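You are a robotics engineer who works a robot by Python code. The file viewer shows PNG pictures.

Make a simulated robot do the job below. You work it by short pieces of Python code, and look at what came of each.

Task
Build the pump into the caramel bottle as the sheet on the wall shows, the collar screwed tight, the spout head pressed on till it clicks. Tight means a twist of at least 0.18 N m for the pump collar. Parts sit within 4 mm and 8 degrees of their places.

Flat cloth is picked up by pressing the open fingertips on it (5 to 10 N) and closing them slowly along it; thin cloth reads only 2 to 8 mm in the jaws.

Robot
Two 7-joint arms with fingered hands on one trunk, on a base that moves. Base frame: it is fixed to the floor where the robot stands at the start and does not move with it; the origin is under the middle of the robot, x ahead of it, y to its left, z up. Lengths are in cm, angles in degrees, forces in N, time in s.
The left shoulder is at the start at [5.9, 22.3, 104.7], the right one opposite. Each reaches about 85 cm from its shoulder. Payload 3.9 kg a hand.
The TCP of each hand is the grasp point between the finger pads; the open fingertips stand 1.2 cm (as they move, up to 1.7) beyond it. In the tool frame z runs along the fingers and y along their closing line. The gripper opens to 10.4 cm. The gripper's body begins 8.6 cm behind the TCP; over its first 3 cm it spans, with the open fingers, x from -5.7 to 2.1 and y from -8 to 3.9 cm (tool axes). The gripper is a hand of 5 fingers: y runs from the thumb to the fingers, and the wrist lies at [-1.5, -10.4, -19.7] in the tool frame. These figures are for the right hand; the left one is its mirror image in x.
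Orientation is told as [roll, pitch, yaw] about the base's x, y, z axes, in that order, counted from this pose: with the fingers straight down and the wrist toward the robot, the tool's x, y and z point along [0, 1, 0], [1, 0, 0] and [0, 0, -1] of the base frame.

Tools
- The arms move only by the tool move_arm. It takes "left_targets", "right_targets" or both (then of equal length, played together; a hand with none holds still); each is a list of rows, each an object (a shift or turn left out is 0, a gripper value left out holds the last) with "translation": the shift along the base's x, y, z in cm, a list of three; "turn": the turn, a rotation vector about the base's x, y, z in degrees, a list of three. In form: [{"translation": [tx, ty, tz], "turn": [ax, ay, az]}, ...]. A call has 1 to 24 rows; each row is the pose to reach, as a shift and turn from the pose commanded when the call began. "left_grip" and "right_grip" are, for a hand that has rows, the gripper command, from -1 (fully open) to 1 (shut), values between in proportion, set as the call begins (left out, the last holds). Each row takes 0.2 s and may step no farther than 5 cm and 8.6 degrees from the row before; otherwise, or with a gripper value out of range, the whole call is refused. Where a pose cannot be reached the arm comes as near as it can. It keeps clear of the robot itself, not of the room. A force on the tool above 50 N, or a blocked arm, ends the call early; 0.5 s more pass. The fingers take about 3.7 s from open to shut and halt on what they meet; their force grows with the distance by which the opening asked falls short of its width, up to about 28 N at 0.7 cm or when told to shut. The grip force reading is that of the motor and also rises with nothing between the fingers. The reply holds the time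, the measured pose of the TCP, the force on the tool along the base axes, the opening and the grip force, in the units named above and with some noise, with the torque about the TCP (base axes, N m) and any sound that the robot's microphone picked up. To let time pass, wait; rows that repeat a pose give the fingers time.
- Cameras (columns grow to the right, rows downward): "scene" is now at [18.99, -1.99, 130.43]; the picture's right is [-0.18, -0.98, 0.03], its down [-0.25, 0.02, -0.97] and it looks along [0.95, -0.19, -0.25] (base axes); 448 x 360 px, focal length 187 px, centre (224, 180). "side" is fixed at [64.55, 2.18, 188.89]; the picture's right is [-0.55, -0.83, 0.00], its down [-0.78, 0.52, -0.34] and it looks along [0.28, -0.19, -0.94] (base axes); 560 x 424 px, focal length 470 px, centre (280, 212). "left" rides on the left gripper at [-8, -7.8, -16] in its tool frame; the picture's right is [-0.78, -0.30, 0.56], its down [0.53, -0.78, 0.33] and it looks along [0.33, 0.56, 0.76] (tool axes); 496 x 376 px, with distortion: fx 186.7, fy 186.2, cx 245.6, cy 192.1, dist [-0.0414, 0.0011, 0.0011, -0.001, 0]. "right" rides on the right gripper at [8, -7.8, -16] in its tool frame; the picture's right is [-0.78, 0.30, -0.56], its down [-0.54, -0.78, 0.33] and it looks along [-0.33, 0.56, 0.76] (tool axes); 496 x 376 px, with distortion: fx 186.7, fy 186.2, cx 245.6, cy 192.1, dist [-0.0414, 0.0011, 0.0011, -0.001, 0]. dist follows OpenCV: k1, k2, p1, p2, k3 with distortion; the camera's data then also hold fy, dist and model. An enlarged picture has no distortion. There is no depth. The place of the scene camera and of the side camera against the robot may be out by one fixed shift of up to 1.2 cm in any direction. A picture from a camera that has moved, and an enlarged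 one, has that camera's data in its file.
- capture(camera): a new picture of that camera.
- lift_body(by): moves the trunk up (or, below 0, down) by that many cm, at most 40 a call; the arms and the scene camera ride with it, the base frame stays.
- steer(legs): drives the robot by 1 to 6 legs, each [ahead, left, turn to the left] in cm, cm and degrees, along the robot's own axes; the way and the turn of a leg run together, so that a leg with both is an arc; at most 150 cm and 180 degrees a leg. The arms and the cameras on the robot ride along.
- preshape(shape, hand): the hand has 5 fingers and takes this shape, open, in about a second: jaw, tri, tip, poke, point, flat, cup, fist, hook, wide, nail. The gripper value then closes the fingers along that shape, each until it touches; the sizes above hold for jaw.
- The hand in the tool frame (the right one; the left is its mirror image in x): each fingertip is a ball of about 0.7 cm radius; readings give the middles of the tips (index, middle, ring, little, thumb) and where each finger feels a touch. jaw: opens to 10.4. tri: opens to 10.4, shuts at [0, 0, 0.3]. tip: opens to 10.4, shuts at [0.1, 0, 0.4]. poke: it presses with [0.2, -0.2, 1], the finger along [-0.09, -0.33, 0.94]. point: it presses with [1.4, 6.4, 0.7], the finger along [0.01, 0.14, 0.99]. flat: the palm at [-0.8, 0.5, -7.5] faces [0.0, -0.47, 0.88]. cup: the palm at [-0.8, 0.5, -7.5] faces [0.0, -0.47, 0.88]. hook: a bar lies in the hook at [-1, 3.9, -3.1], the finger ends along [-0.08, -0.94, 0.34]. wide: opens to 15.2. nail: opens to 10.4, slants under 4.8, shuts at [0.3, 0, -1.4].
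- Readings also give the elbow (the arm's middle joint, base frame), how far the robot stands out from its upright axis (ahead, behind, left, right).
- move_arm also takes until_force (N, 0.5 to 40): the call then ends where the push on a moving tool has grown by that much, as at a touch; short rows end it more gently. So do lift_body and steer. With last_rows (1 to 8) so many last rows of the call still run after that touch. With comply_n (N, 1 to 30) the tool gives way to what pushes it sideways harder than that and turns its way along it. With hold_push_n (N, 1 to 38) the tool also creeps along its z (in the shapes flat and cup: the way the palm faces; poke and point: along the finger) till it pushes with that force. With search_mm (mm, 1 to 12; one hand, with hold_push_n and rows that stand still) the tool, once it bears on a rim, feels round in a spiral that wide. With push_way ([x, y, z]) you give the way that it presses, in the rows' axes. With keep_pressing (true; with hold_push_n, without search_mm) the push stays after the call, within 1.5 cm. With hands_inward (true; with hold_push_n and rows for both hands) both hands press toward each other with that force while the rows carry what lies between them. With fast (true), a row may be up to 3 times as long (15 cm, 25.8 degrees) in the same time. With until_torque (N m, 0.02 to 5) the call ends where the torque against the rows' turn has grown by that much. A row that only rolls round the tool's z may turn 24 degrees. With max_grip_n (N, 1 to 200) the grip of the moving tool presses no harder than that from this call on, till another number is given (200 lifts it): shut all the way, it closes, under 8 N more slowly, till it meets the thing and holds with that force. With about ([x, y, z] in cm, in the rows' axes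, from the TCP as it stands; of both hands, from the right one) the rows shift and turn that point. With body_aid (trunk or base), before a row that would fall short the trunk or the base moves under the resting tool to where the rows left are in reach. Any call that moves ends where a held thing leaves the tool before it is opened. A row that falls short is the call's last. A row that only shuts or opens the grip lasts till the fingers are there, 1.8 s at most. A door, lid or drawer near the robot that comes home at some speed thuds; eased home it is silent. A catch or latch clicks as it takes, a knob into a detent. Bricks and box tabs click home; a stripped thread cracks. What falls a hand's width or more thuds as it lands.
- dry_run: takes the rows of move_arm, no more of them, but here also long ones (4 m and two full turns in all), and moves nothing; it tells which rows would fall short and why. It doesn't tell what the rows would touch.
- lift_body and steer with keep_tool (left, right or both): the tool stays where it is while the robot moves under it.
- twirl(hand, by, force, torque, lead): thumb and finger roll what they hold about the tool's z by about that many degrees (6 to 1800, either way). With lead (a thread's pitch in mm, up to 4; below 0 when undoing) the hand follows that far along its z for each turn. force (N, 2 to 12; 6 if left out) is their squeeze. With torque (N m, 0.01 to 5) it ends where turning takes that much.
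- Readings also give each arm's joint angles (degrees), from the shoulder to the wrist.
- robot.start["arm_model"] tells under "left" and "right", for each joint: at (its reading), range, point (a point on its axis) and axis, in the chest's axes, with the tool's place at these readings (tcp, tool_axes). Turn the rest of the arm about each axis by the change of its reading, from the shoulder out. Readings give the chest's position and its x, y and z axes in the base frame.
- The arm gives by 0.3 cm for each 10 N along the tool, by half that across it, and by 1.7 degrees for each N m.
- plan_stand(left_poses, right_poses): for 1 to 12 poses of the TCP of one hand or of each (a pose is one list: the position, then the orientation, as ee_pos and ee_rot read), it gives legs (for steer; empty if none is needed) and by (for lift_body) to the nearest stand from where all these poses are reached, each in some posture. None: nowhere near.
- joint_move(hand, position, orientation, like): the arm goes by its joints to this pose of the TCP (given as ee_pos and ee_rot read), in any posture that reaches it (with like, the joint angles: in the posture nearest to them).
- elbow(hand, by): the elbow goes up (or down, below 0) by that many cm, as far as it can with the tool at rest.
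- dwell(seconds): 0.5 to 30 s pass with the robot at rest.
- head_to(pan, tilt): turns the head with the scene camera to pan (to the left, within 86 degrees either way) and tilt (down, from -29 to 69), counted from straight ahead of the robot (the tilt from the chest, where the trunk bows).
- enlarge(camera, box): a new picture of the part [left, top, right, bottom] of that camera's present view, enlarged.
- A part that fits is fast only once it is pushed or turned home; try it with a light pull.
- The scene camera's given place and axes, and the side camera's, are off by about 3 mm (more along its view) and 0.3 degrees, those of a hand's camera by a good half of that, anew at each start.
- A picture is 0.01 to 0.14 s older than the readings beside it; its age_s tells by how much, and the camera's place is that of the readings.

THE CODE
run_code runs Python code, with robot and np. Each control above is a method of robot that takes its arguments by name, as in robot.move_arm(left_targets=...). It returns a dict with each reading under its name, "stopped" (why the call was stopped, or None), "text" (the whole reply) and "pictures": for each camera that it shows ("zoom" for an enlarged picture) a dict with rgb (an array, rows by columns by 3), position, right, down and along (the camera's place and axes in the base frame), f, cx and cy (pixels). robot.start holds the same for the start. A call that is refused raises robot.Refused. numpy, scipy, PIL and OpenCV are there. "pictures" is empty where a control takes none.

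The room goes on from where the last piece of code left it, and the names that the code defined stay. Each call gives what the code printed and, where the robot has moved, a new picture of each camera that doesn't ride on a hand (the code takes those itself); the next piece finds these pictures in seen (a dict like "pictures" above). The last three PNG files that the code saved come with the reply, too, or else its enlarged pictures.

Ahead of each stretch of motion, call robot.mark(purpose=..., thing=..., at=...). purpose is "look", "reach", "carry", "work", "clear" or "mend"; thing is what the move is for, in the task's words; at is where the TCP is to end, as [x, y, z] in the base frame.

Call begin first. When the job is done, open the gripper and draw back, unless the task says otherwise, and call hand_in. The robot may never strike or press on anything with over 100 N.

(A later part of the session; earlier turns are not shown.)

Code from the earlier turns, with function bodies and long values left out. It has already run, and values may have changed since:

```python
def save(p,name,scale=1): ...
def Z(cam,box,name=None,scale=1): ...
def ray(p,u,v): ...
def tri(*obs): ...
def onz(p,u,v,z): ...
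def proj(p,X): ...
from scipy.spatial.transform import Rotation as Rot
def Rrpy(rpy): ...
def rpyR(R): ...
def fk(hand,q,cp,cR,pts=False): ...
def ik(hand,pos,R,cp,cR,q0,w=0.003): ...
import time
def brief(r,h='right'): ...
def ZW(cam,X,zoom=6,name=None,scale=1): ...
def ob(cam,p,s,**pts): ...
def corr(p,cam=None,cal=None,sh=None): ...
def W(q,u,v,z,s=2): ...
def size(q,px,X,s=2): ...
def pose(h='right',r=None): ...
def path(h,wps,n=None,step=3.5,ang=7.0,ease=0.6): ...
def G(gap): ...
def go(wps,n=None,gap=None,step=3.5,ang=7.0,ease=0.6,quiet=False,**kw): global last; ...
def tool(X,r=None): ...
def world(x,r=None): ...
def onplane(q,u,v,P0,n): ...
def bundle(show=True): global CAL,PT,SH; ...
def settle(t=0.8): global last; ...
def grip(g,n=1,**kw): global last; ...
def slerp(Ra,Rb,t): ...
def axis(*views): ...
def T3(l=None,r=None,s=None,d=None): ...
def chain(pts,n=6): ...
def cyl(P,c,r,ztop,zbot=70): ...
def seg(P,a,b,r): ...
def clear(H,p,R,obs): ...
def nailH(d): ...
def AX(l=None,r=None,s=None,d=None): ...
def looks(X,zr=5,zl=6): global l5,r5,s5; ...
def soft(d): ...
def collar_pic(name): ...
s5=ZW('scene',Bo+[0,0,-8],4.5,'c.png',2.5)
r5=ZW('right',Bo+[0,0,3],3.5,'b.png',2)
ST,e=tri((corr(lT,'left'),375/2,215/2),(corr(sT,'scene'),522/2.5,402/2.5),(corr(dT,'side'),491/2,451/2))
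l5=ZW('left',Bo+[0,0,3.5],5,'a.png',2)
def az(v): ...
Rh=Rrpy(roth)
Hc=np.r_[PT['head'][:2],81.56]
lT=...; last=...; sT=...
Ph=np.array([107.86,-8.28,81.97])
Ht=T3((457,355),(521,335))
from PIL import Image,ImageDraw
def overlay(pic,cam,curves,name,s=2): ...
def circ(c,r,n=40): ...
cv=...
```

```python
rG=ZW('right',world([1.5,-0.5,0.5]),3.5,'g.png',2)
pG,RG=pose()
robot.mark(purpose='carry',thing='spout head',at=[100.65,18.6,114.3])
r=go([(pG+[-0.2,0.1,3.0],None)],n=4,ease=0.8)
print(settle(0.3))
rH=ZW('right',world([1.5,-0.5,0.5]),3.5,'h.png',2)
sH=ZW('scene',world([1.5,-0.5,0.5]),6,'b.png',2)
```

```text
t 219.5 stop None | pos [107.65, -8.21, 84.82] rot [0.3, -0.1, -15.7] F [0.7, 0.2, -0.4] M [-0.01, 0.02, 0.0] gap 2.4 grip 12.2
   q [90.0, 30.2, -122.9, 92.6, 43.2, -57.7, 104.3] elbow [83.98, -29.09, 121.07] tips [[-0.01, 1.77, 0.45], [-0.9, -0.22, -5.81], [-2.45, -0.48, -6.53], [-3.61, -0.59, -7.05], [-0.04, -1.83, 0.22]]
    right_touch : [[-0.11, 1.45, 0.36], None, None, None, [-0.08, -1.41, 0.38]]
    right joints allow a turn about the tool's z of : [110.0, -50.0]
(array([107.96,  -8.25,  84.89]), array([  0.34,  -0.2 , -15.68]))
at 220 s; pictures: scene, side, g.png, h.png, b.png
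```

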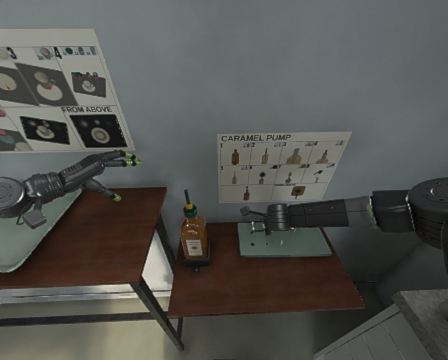

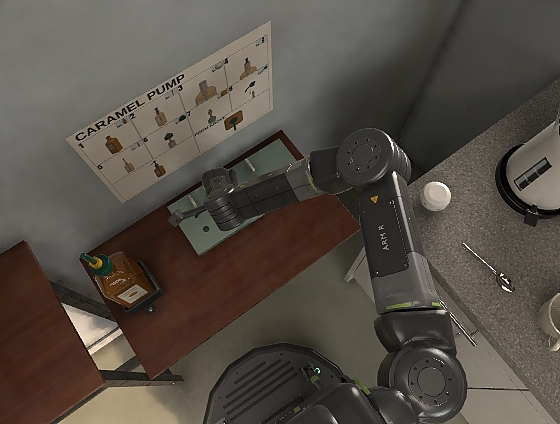

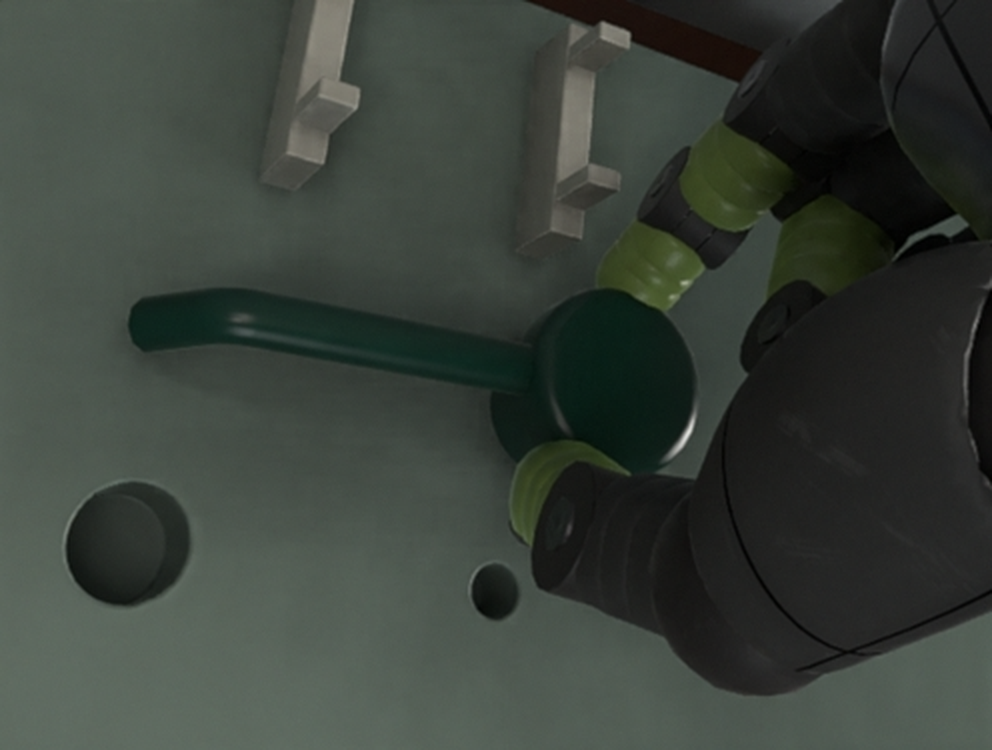

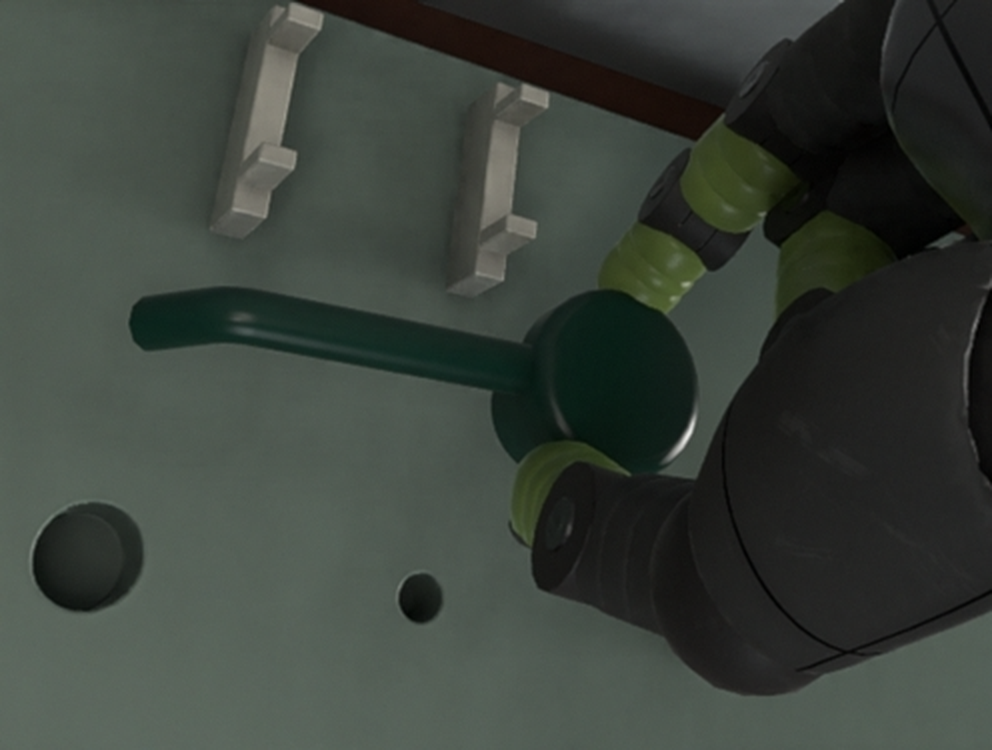

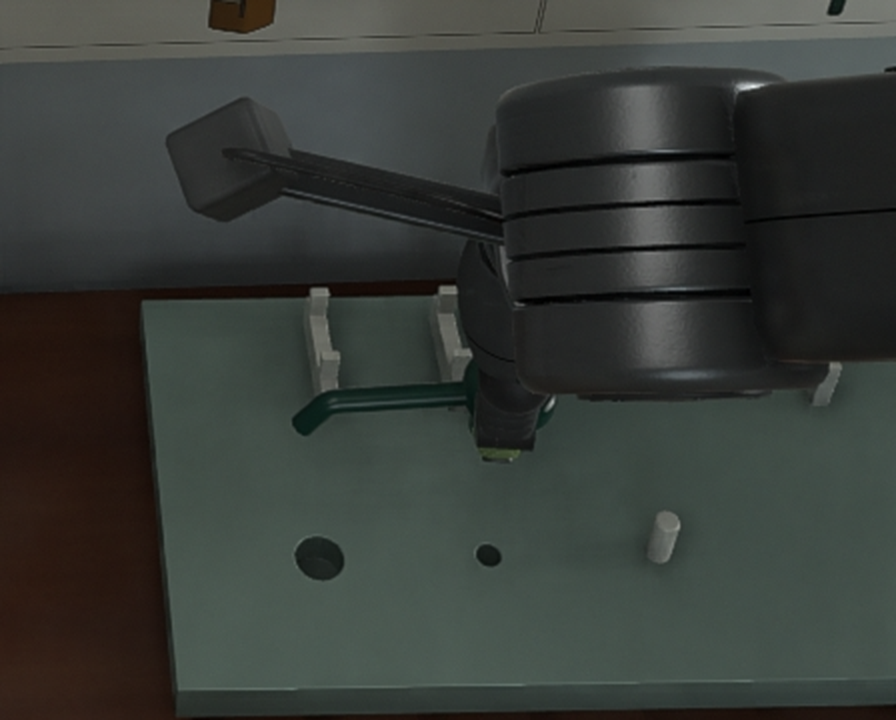

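```python
q=corr(rG,'right')
for z in (81.1,81.3,81.5):
    a=W(q,520,368,z);b=W(q,260,319,z);print(z,a,b,az(b-a))
SB=np.array([-0.2,-0.15,2.17])   # socket bottom in the tool frame
dy=181.2-az(b-a)
Re=Rot.from_euler('z',dy,degrees=True).as_matrix()@RG
print(rpyR(Re))
Pe=ST+[0,0,1.0]-Re@SB;print(Pe)
wpsH=[([106.5,-7.2,91],slerp(RG,Re,.1)),([104,-3.5,102],slerp(RG,Re,.35)),([102.5,3,112],slerp(RG,Re,.62)),([101.2,13,116.3],slerp(RG,Re,.9)),(Pe,Re)]
rows=path('right',wpsH,24,ease=0.95)
print(robot.dry_run(right_targets=rows)['text'])
save(lT,'a.png',2);save(sT,'b.png',2)
```

```text
81.1 [107.85  -7.09  81.1 ] [107.61  -3.08  81.1 ] 93.45525184305221
81.3 [107.78  -6.99  81.3 ] [107.55  -3.02  81.3 ] 93.45525184305224
81.5 [107.72  -6.89  81.5 ] [107.48  -2.97  81.5 ] 93.45525184305227
[ 0.26 -0.12 72.08]
[100.45  18.83 114.57]
every row is in reach
right fingertips at the last pose, as now bent (base frame): [[100.7, 20.5, 114.1], [100.9, 18.4, 120.3], [102.4, 17.6, 121.0], [103.5, 17.1, 121.5], [99.5, 17.0, 114.3]]
at 220 s; pictures: scene, side, a.png, b.png
```

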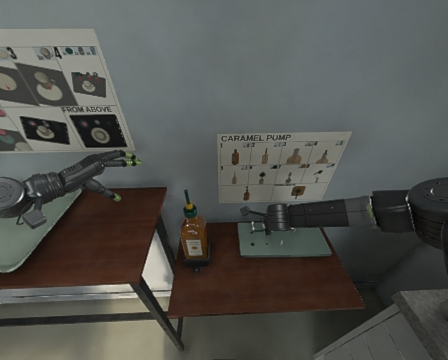

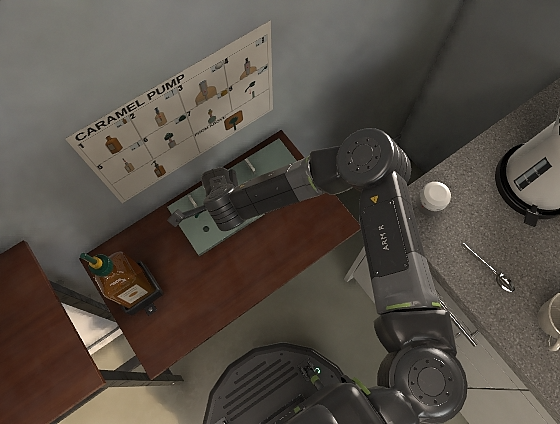

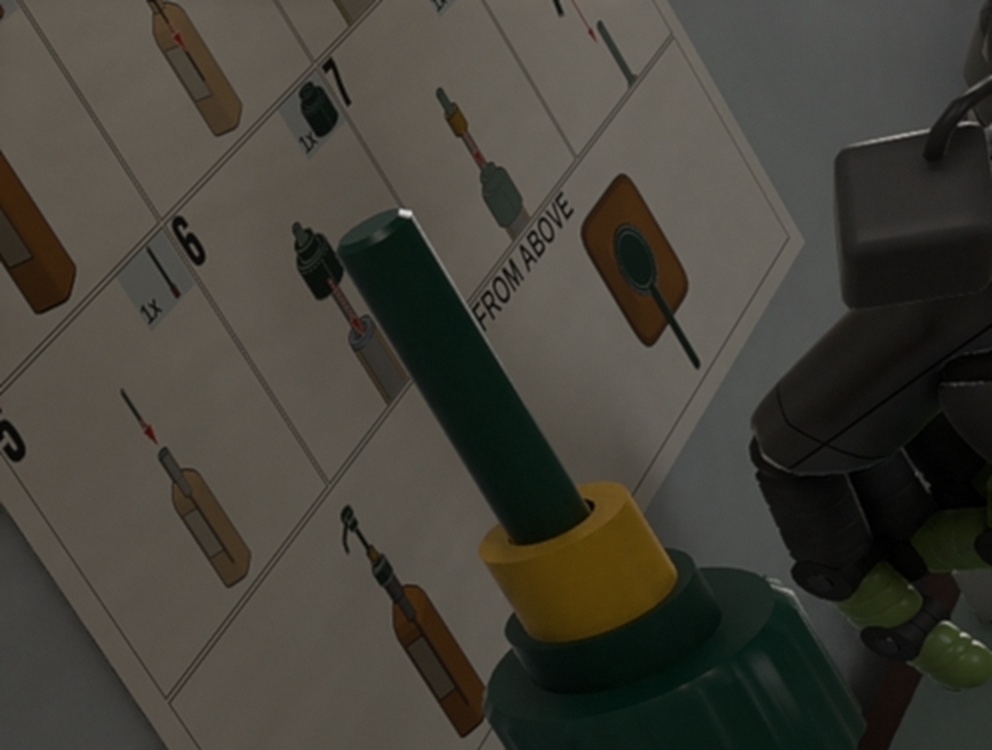

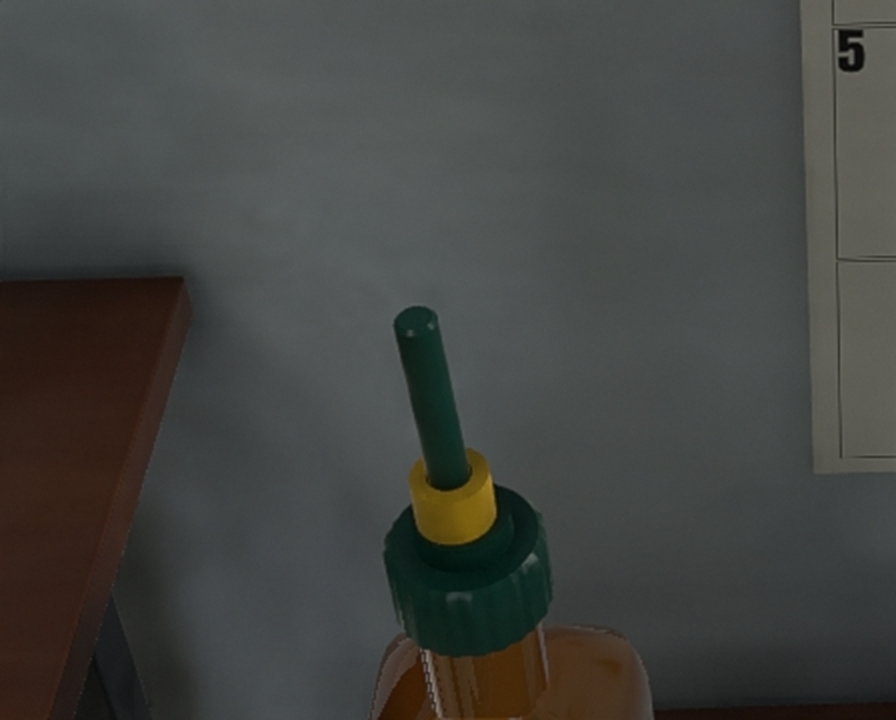

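```python
ST2,e=tri((corr(lT,'left'),374/2,228/2),(corr(sT,'scene'),416/2,320/2));print(ST2,e)
Re=Rot.from_euler('z',88.2,degrees=True).as_matrix()@RG
Pe=(ST+ST2)/2+[0,0,1.0]-Re@SB;print(Pe,rpyR(Re))
wpsH[-1]=(Pe,Re)
assert np.linalg.norm(ST2-ST)<0.5
robot.mark(purpose='carry',thing='spout head',at=[float(x) for x in Pe])
r=go(wpsH,n=24,ease=0.95)
print(settle(0.8))
looks(ST+[0,0,0.5],4,5)
```

```text
[100.69  18.67 111.28] [0.04 0.04]
[100.5   18.85 114.51] [ 0.26 -0.12 72.54]
t 224.6 stop None | pos [100.05, 18.83, 114.52] rot [0.5, 0.4, 72.3] F [0.6, 0.4, -0.1] M [0.02, -0.01, 0.03] gap 2.24 grip 12.3
   q [110.4, 12.9, -96.9, 82.1, 112.8, -53.7, -5.0] elbow [85.28, -19.05, 133.59] tips [[-0.01, 1.77, 0.45], [-0.9, -0.22, -5.81], [-2.45, -0.48, -6.53], [-3.69, -0.59, -6.98], [-0.04, -1.83, 0.22]]
    right_touch : [[-0.03, 1.42, 0.53], None, None, None, [-0.15, -1.38, 0.38]]
    right joints allow a turn about the tool's z of : [100.0, -70.0]
(array([ 99.99,  18.94, 114.53]), array([ 0.41,  0.19, 72.43]))
at 225 s; pictures: scene, side, a.png, b.png, c.png
```

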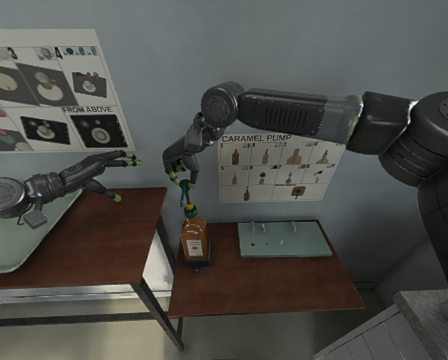

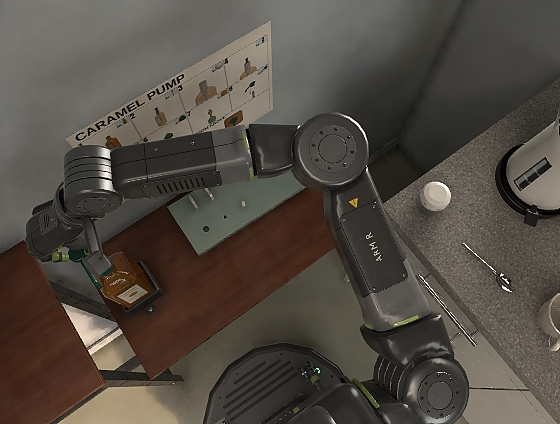

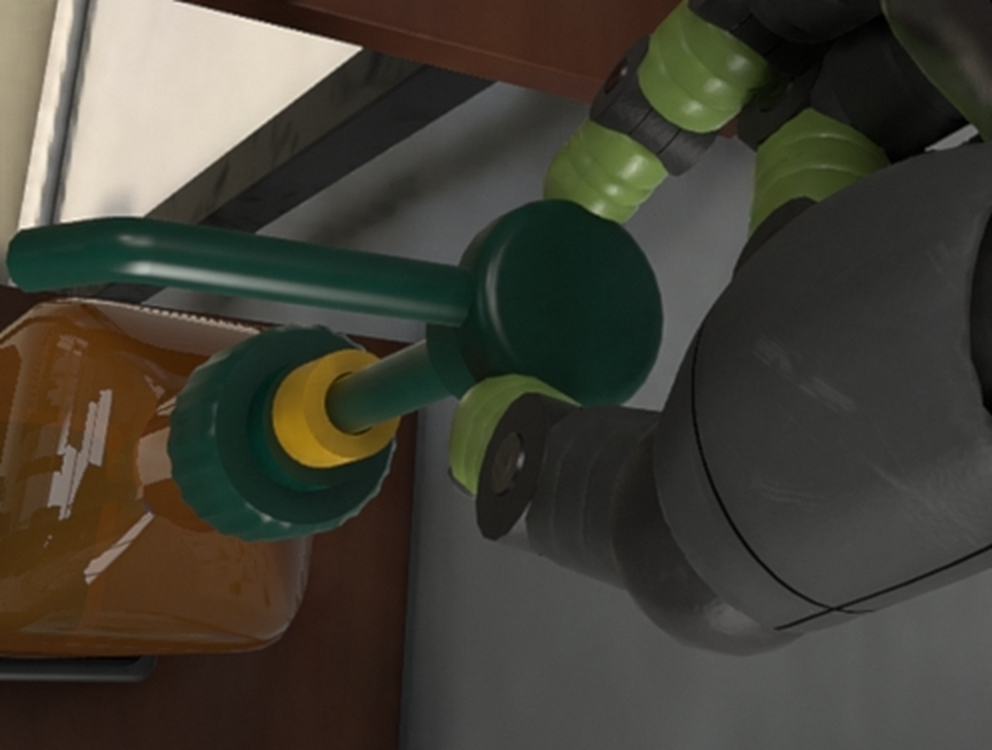

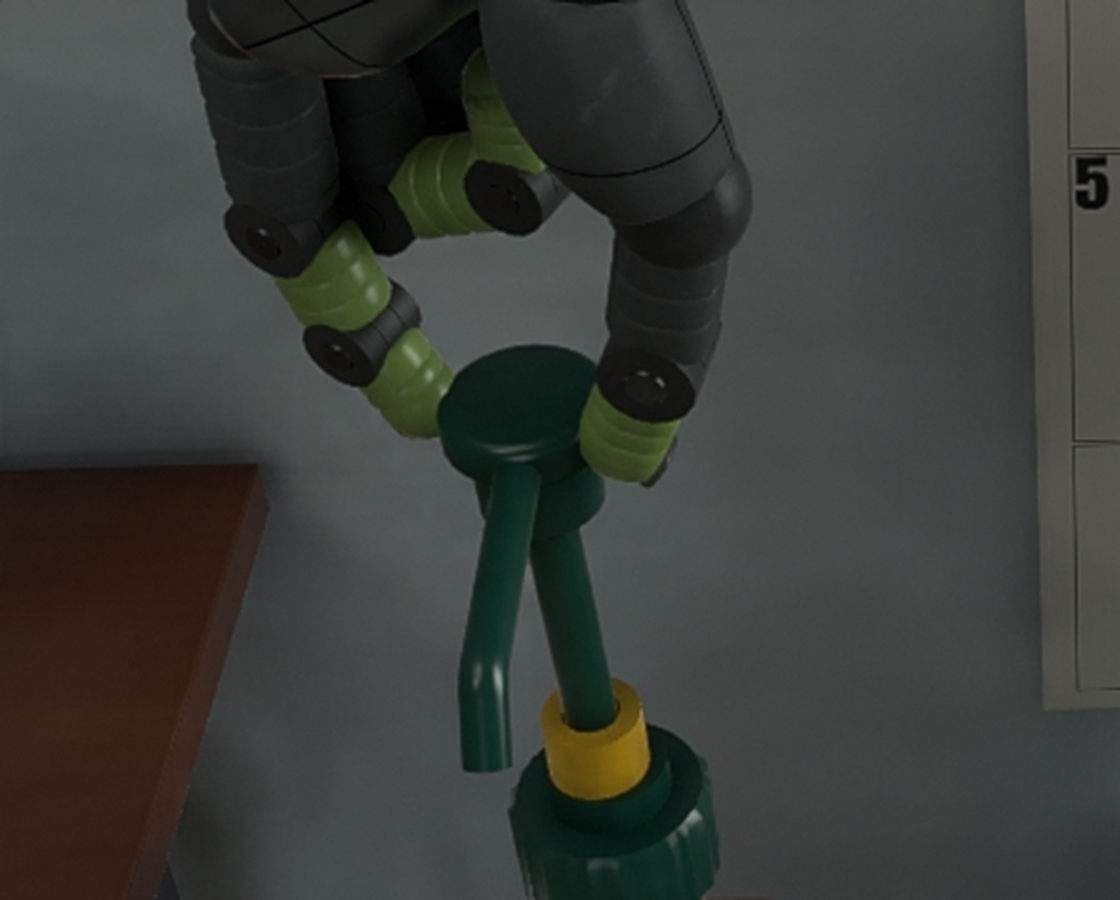

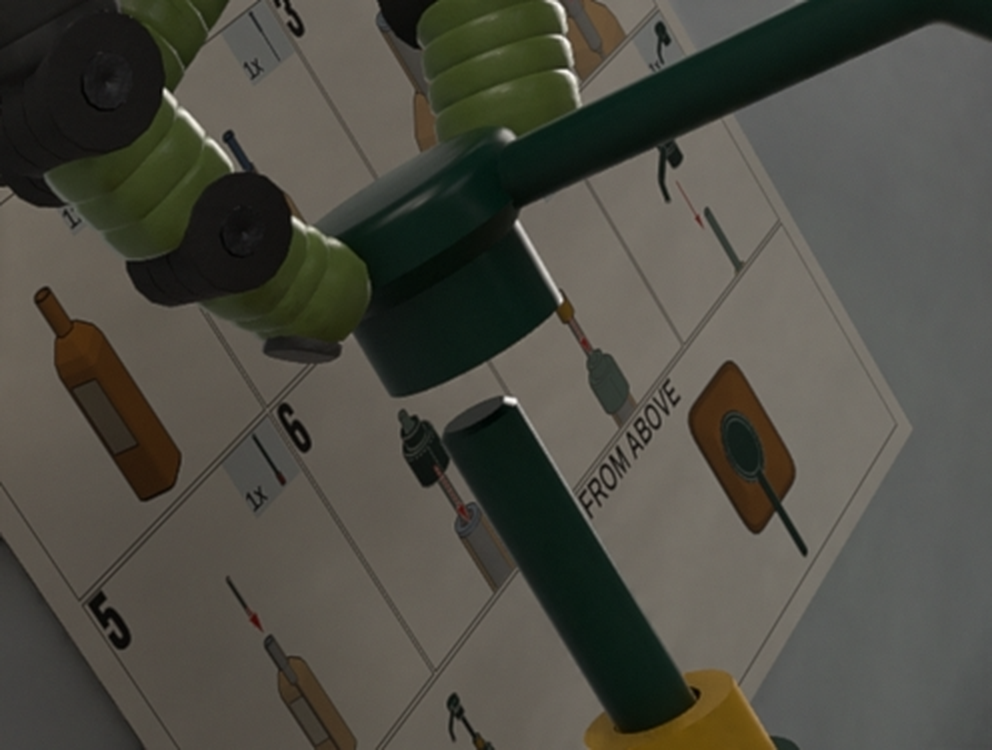

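```python
print(settle(0.2))
looks(ST+[0,0,0.5],6,6)
def headcv(B,ax_=np.array([0,0,1.]),rs=1.05):
    return [(circ(B,rs),'cyan'),(circ(B+ax_*1.0,rs),'cyan'),(circ(B+ax_*2.1,1.45),'red')]
def stemcv(T,Bm):
    return [(circ(T,0.39,20),'yellow'),(circ(T+(Bm-T)*0.4,0.485,20),'yellow'),(circ(Bm,0.485,20),'yellow')]
Bh=world(SB);print(Bh)
Sb=np.array([100.76,18.55,106.4])
cv=headcv(Bh)+stemcv(ST2,Sb)
overlay(r5,'right',cv,'a.png');overlay(s5,'scene',cv,'b.png',2.5);overlay(l5,'left',cv,'c.png')
```

```text
(array([ 99.99,  18.94, 114.53]), array([ 0.41,  0.19, 72.43]))
[100.12  18.74 112.36]
at 225 s; pictures: a.png, b.png, c.png
```

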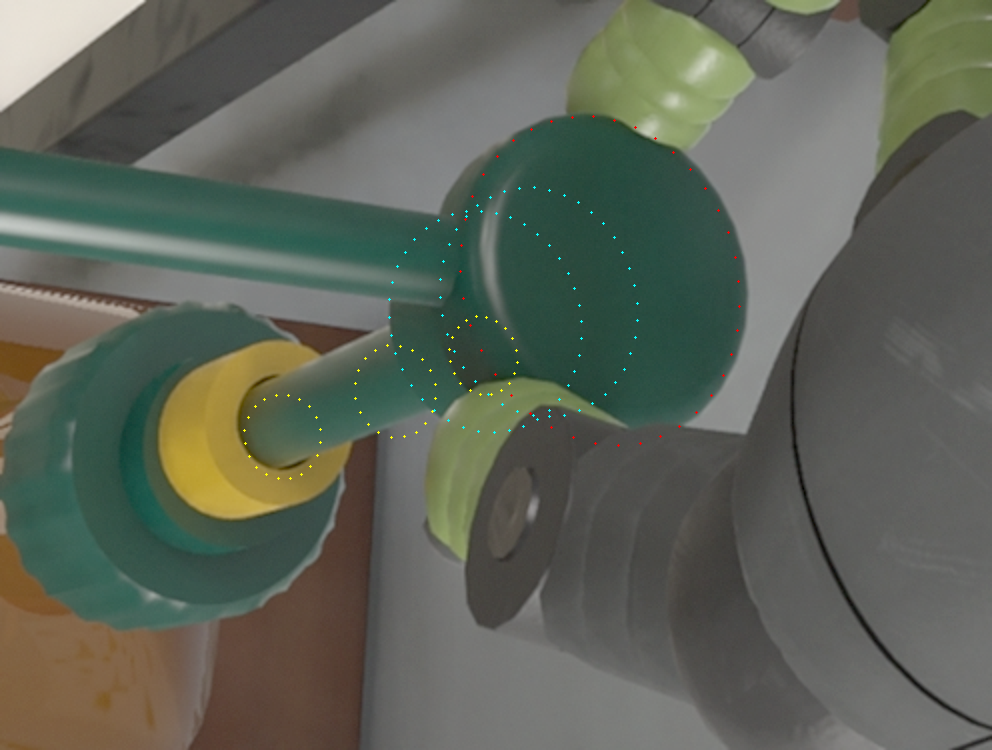

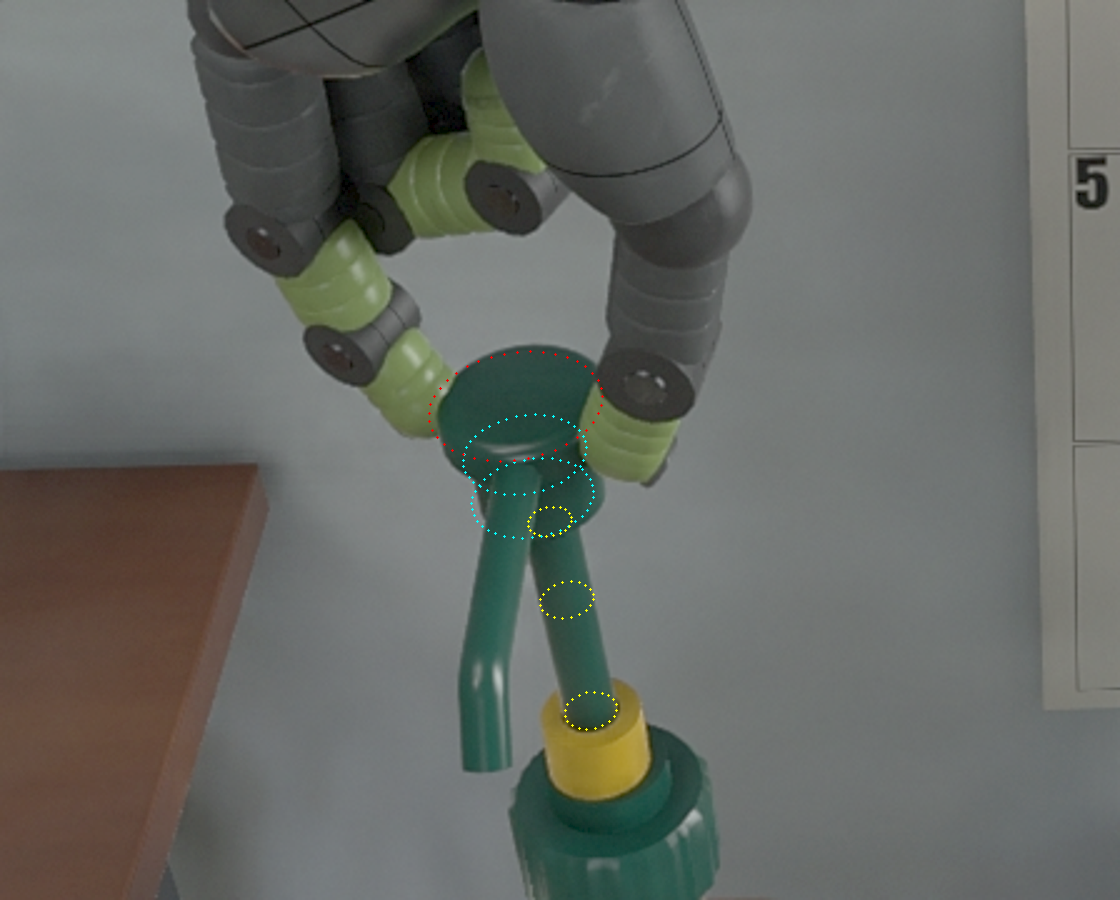

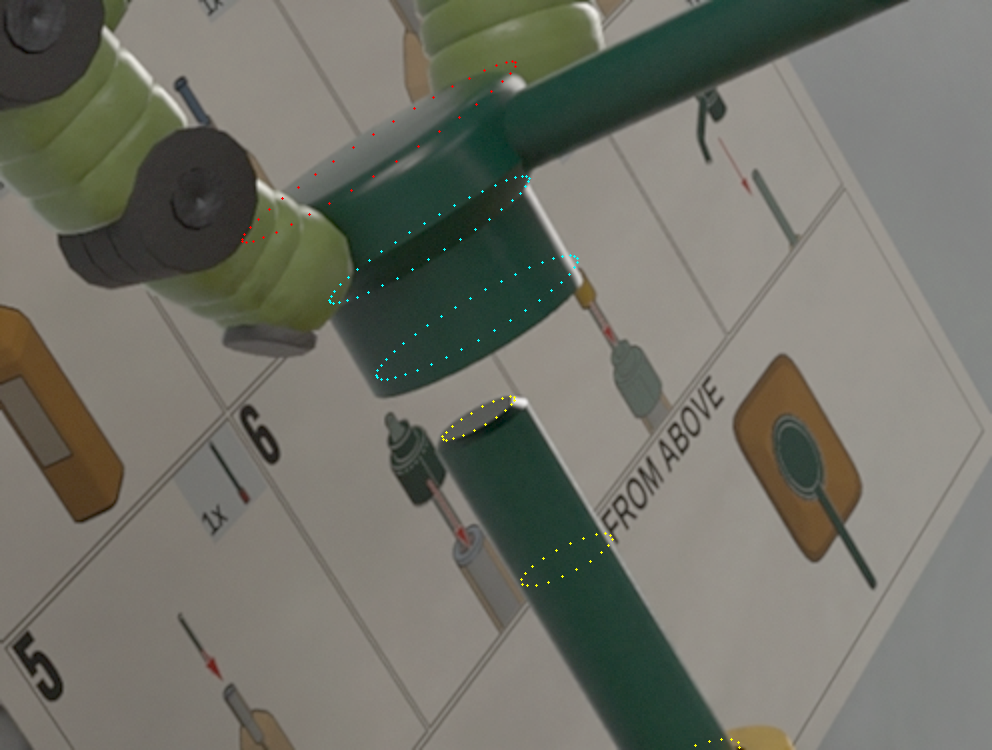

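```python
Bh=T3((479.5,337),None,(542,499))
fs=AX(((480,420),(655,700)),None,((559,560),(587,700)))
print('stem',fs(111.28),fs(106.4))
fr=AX(((480,420),(655,700)),((281,424),(403,372)),None)
print('stem by left+right',fr(111.28),fr(106.4), 'socket l+r',T3((479.5,337),(486,321)))
cv=headcv(Bh,rs=1.07)+stemcv(fs(111.28),fs(106.4))
overlay(s5,'scene',cv,'b.png',5);overlay(l5,'left',cv,'c.png')
im=Image.open('b.png').crop((800,620,1400,1520));im.save('b.png')
```

```text
[100.27  18.63 112.15] [0.04 0.04] tool [-0.38 -0.2   2.38]
stem [100.7   18.65 111.28] [100.73  18.58 106.4 ]
    [100.18  18.77 112.17] [0.02 0.02] tool [-0.25 -0.1   2.36]
stem by left+right [100.6   18.81 111.28] [100.67  18.67 106.4 ] socket l+r [100.18  18.77 112.17]
at 225 s; pictures: c.png, b.png
```

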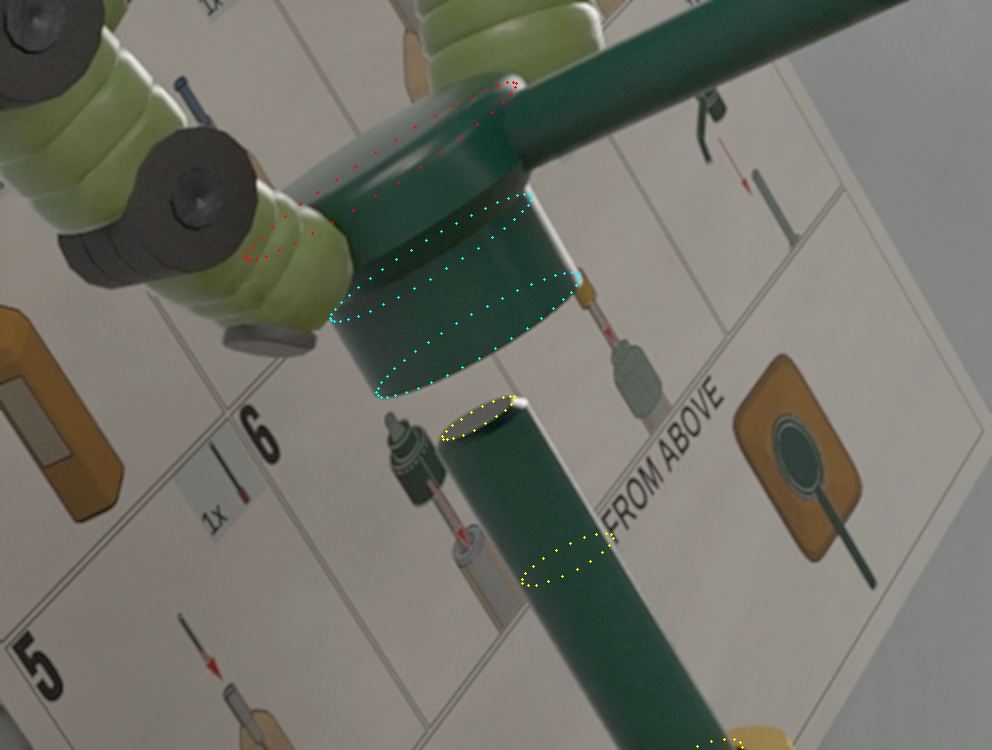

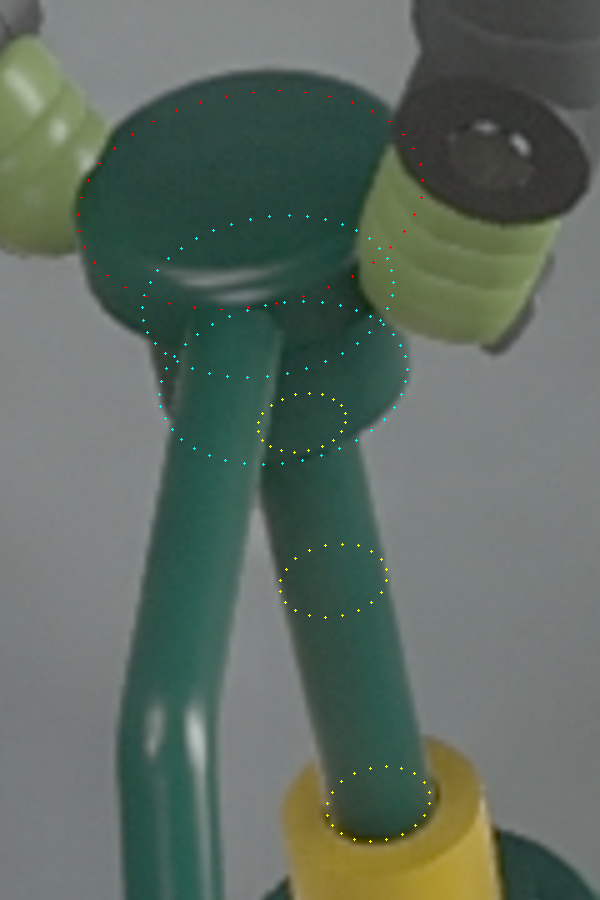

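```python
pA,RA=pose()
tg=pA+[0.34,0.02,-0.5]
robot.mark(purpose='carry',thing='spout head',at=[float(x) for x in tg])
r=go([(tg,None)],n=3,ease=0.8,until_force=2.5)
print(settle(0.8))
looks(ST+[0,0,0.5],6,6)
Bp=Bh+pose()[0]-pA;print(Bp)
cv=headcv(Bp,rs=1.07)+stemcv(fs(111.28),fs(106.4))
overlay(r5,'right',[],'a.png');overlay(s5,'scene',cv,'b.png',2.5);overlay(l5,'left',cv,'c.png')
```

```text
t 225.6 stop None | pos [100.51, 18.85, 113.97] rot [0.5, 0.3, 72.3] F [-0.2, -0.2, -0.5] M [0.0, 0.03, 0.01] gap 2.22 grip 11.8
   q [109.6, 12.6, -97.1, 81.2, 112.5, -53.5, -5.8] elbow [85.61, -19.17, 133.24] tips [[-0.01, 1.9, 0.38], [-0.9, -0.22, -5.81], [-2.45, -0.48, -6.53], [-3.69, -0.59, -6.98], [0.16, -1.93, 0.32]]
    right_touch : [[-0.09, 1.41, 0.48], None, None, None, [0.05, -1.37, 0.45]]
    right joints allow a turn about the tool's z of : [100.0, -70.0]
(array([100.42,  18.77, 114.  ]), array([ 0.37,  0.17, 72.37]))
[100.7   18.46 111.62]
at 226 s; pictures: scene, side, a.png, b.png, c.png
```

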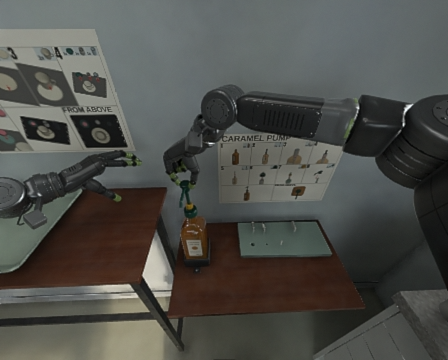

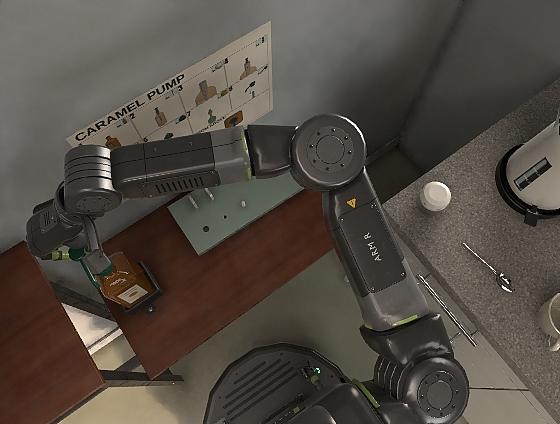

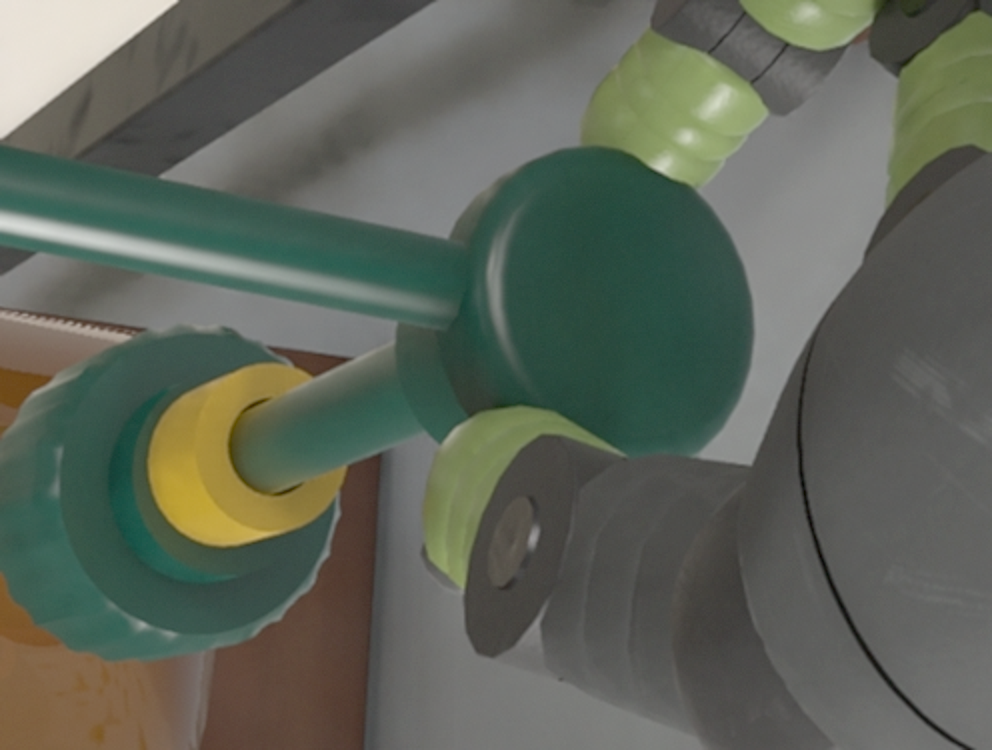

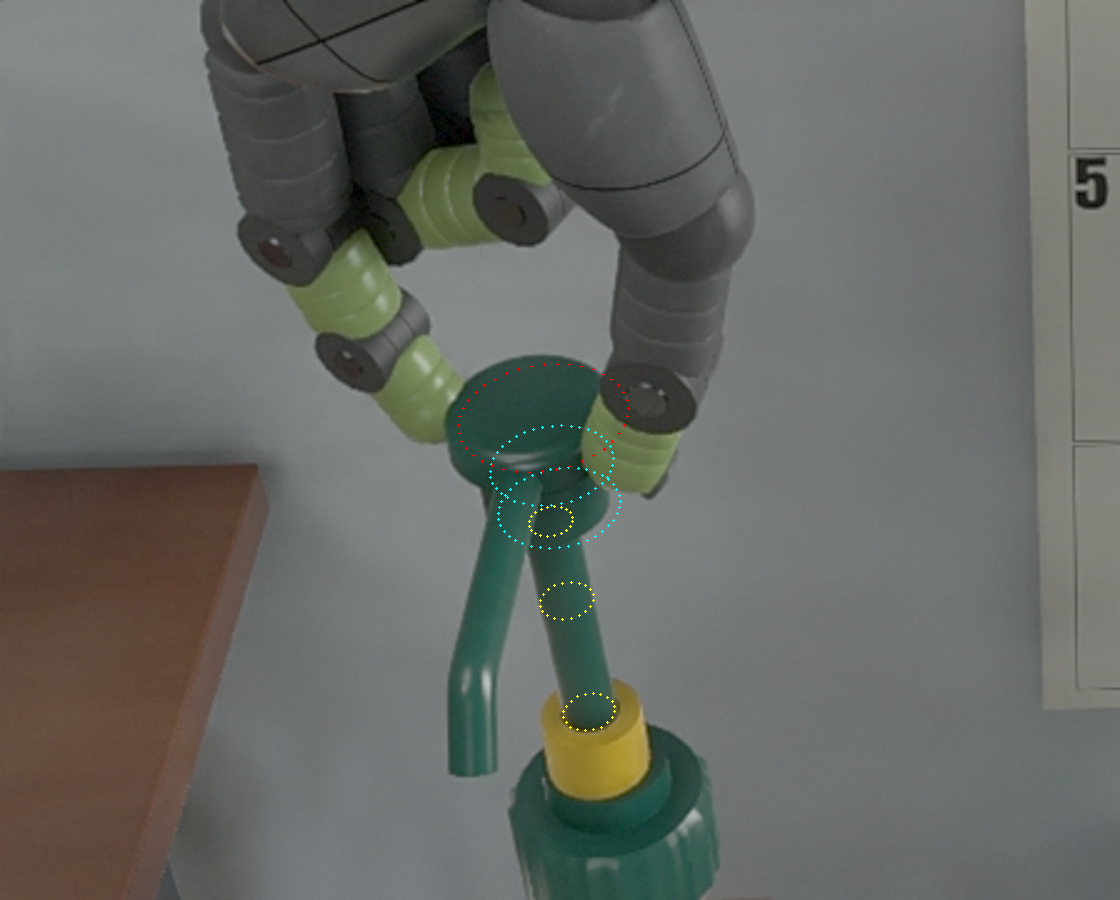

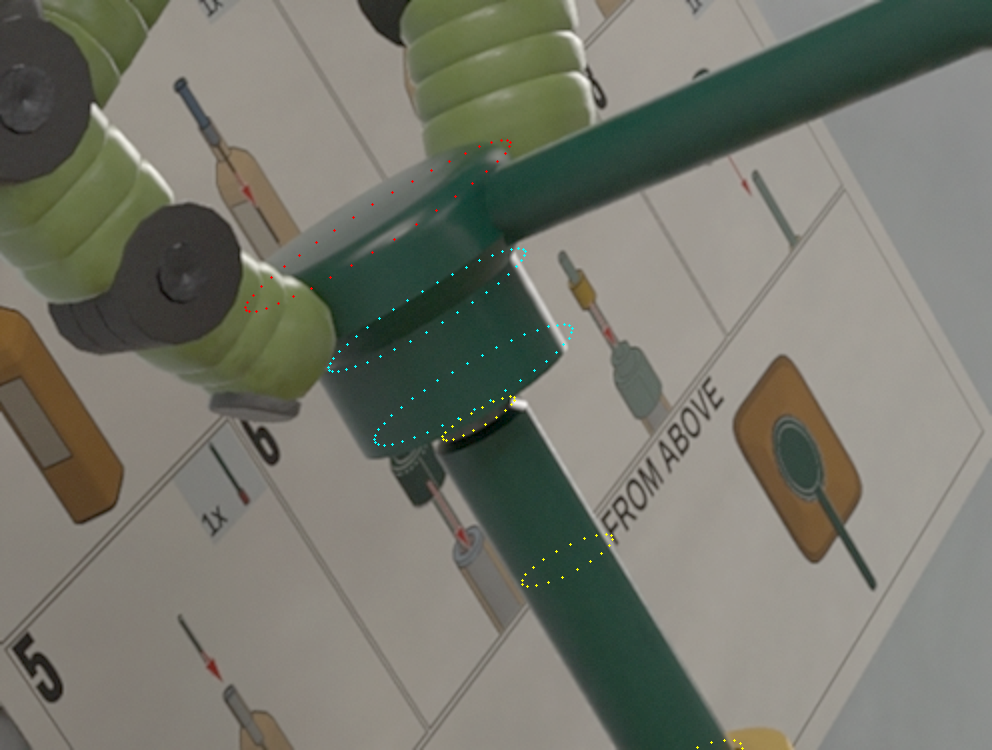

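```python
Bh=T3((465,401.5),None,(547,507))
print('offset',fs(111.28)-Bh)
q=corr(s5,'scene')
a=W(q,516,495,Bh[2]+1.6,2.5);b=W(q,476,655,Bh[2]+1.6,2.5);print(a,b,az(b-a),az(b-Bh))
q=corr(r5,'right')
a=W(q,440,281,Bh[2]+1.6);b=W(q,20,202,Bh[2]+1.6);print(a,b,az(b-a))
time.sleep(0.5)
l6=ZW('left',ST+[0,0,0.5],6,None,2)
print(np.abs(l6['rgb'].astype(float)-l5['rgb']).mean())
overlay(l6,'left',headcv(Bh,rs=1.07),'c.png')
```

```text
[100.73  18.69 111.56] [0.03 0.03] tool [-0.34  0.02  2.43]
offset [-0.03 -0.04 -0.28]
[ 99.29  18.78 113.16] [ 95.45  18.75 113.16] -179.55788372446128 179.39377318605716
[ 99.19  18.74 113.16] [ 95.41  18.64 113.16] -178.53195879599662
4.898408602150537
at 226 s; pictures: c.png
```

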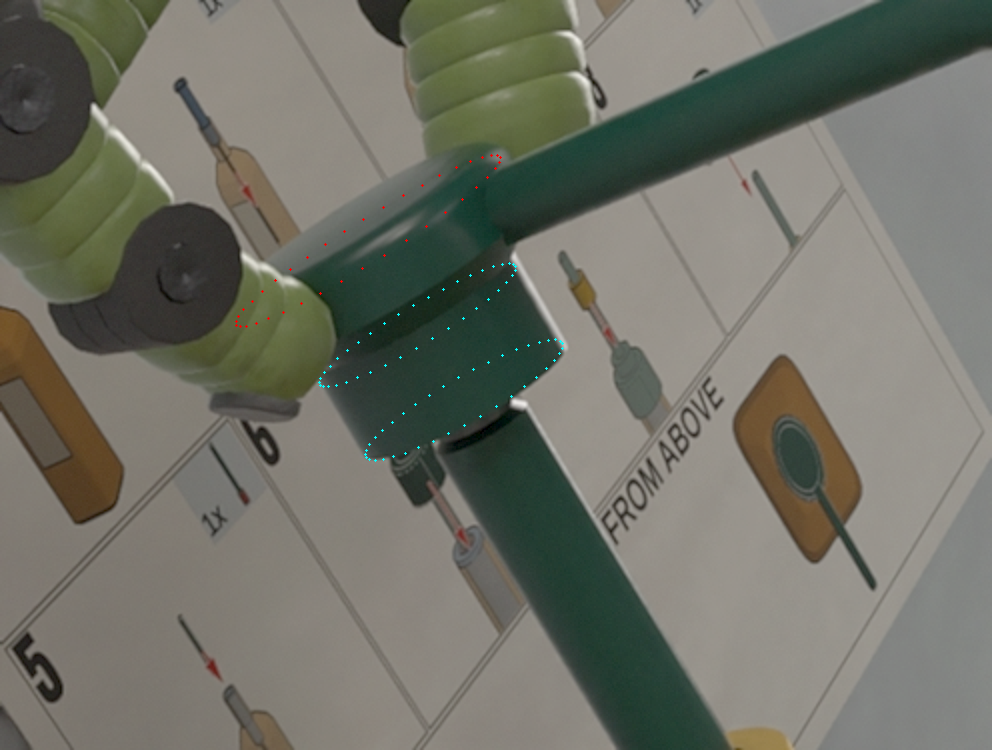

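```python
pA,RA=pose()
tg=pA+[-0.02,-0.02,-1.3]
robot.mark(purpose='carry',thing='spout head',at=[float(x) for x in tg])
r=go([(tg,None)],n=8,ease=0.3,until_force=4)
print(settle(0.6))
looks(ST+[0,0,-1.5],5,4)
overlay(r5,'right',[],'a.png');overlay(s5,'scene',[],'b.png',2.5);overlay(l5,'left',[],'c.png')
```

```text
t 227.8 stop stopped in row 8 (right hand): the force on the tool changed by as much as was asked; the commanded pose now lies on the row's line, as far along as the tool got | pos [100.48, 19.01, 112.98] rot [0.5, 0.4, 72.3] F [-0.2, -0.2, 0.3] M [0.01, -0.04, -0.02] gap 2.23 grip 11.9
   q [108.8, 12.7, -97.3, 81.8, 111.5, -52.8, -5.3] elbow [85.51, -19.15, 132.58] tips [[-0.01, 1.9, 0.38], [-0.9, -0.22, -5.81], [-2.45, -0.48, -6.53], [-3.69, -0.59, -6.98], [-0.05, -1.88, 0.27]]
    right_touch : [[-0.1, 1.41, 0.47], None, None, None, [-0.06, -1.39, 0.48]]
    right joints allow a turn about the tool's z of : [110.0, -70.0]
    stopped in row 8 (right hand) : the force on the tool changed by as much as was asked; the commanded pose now lies on the row's line, as far along as the tool got
(array([100.3 ,  18.86, 113.19]), array([ 0.42,  0.15, 72.4 ]))
at 228 s; pictures: scene, side, a.png, b.png, c.png
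```

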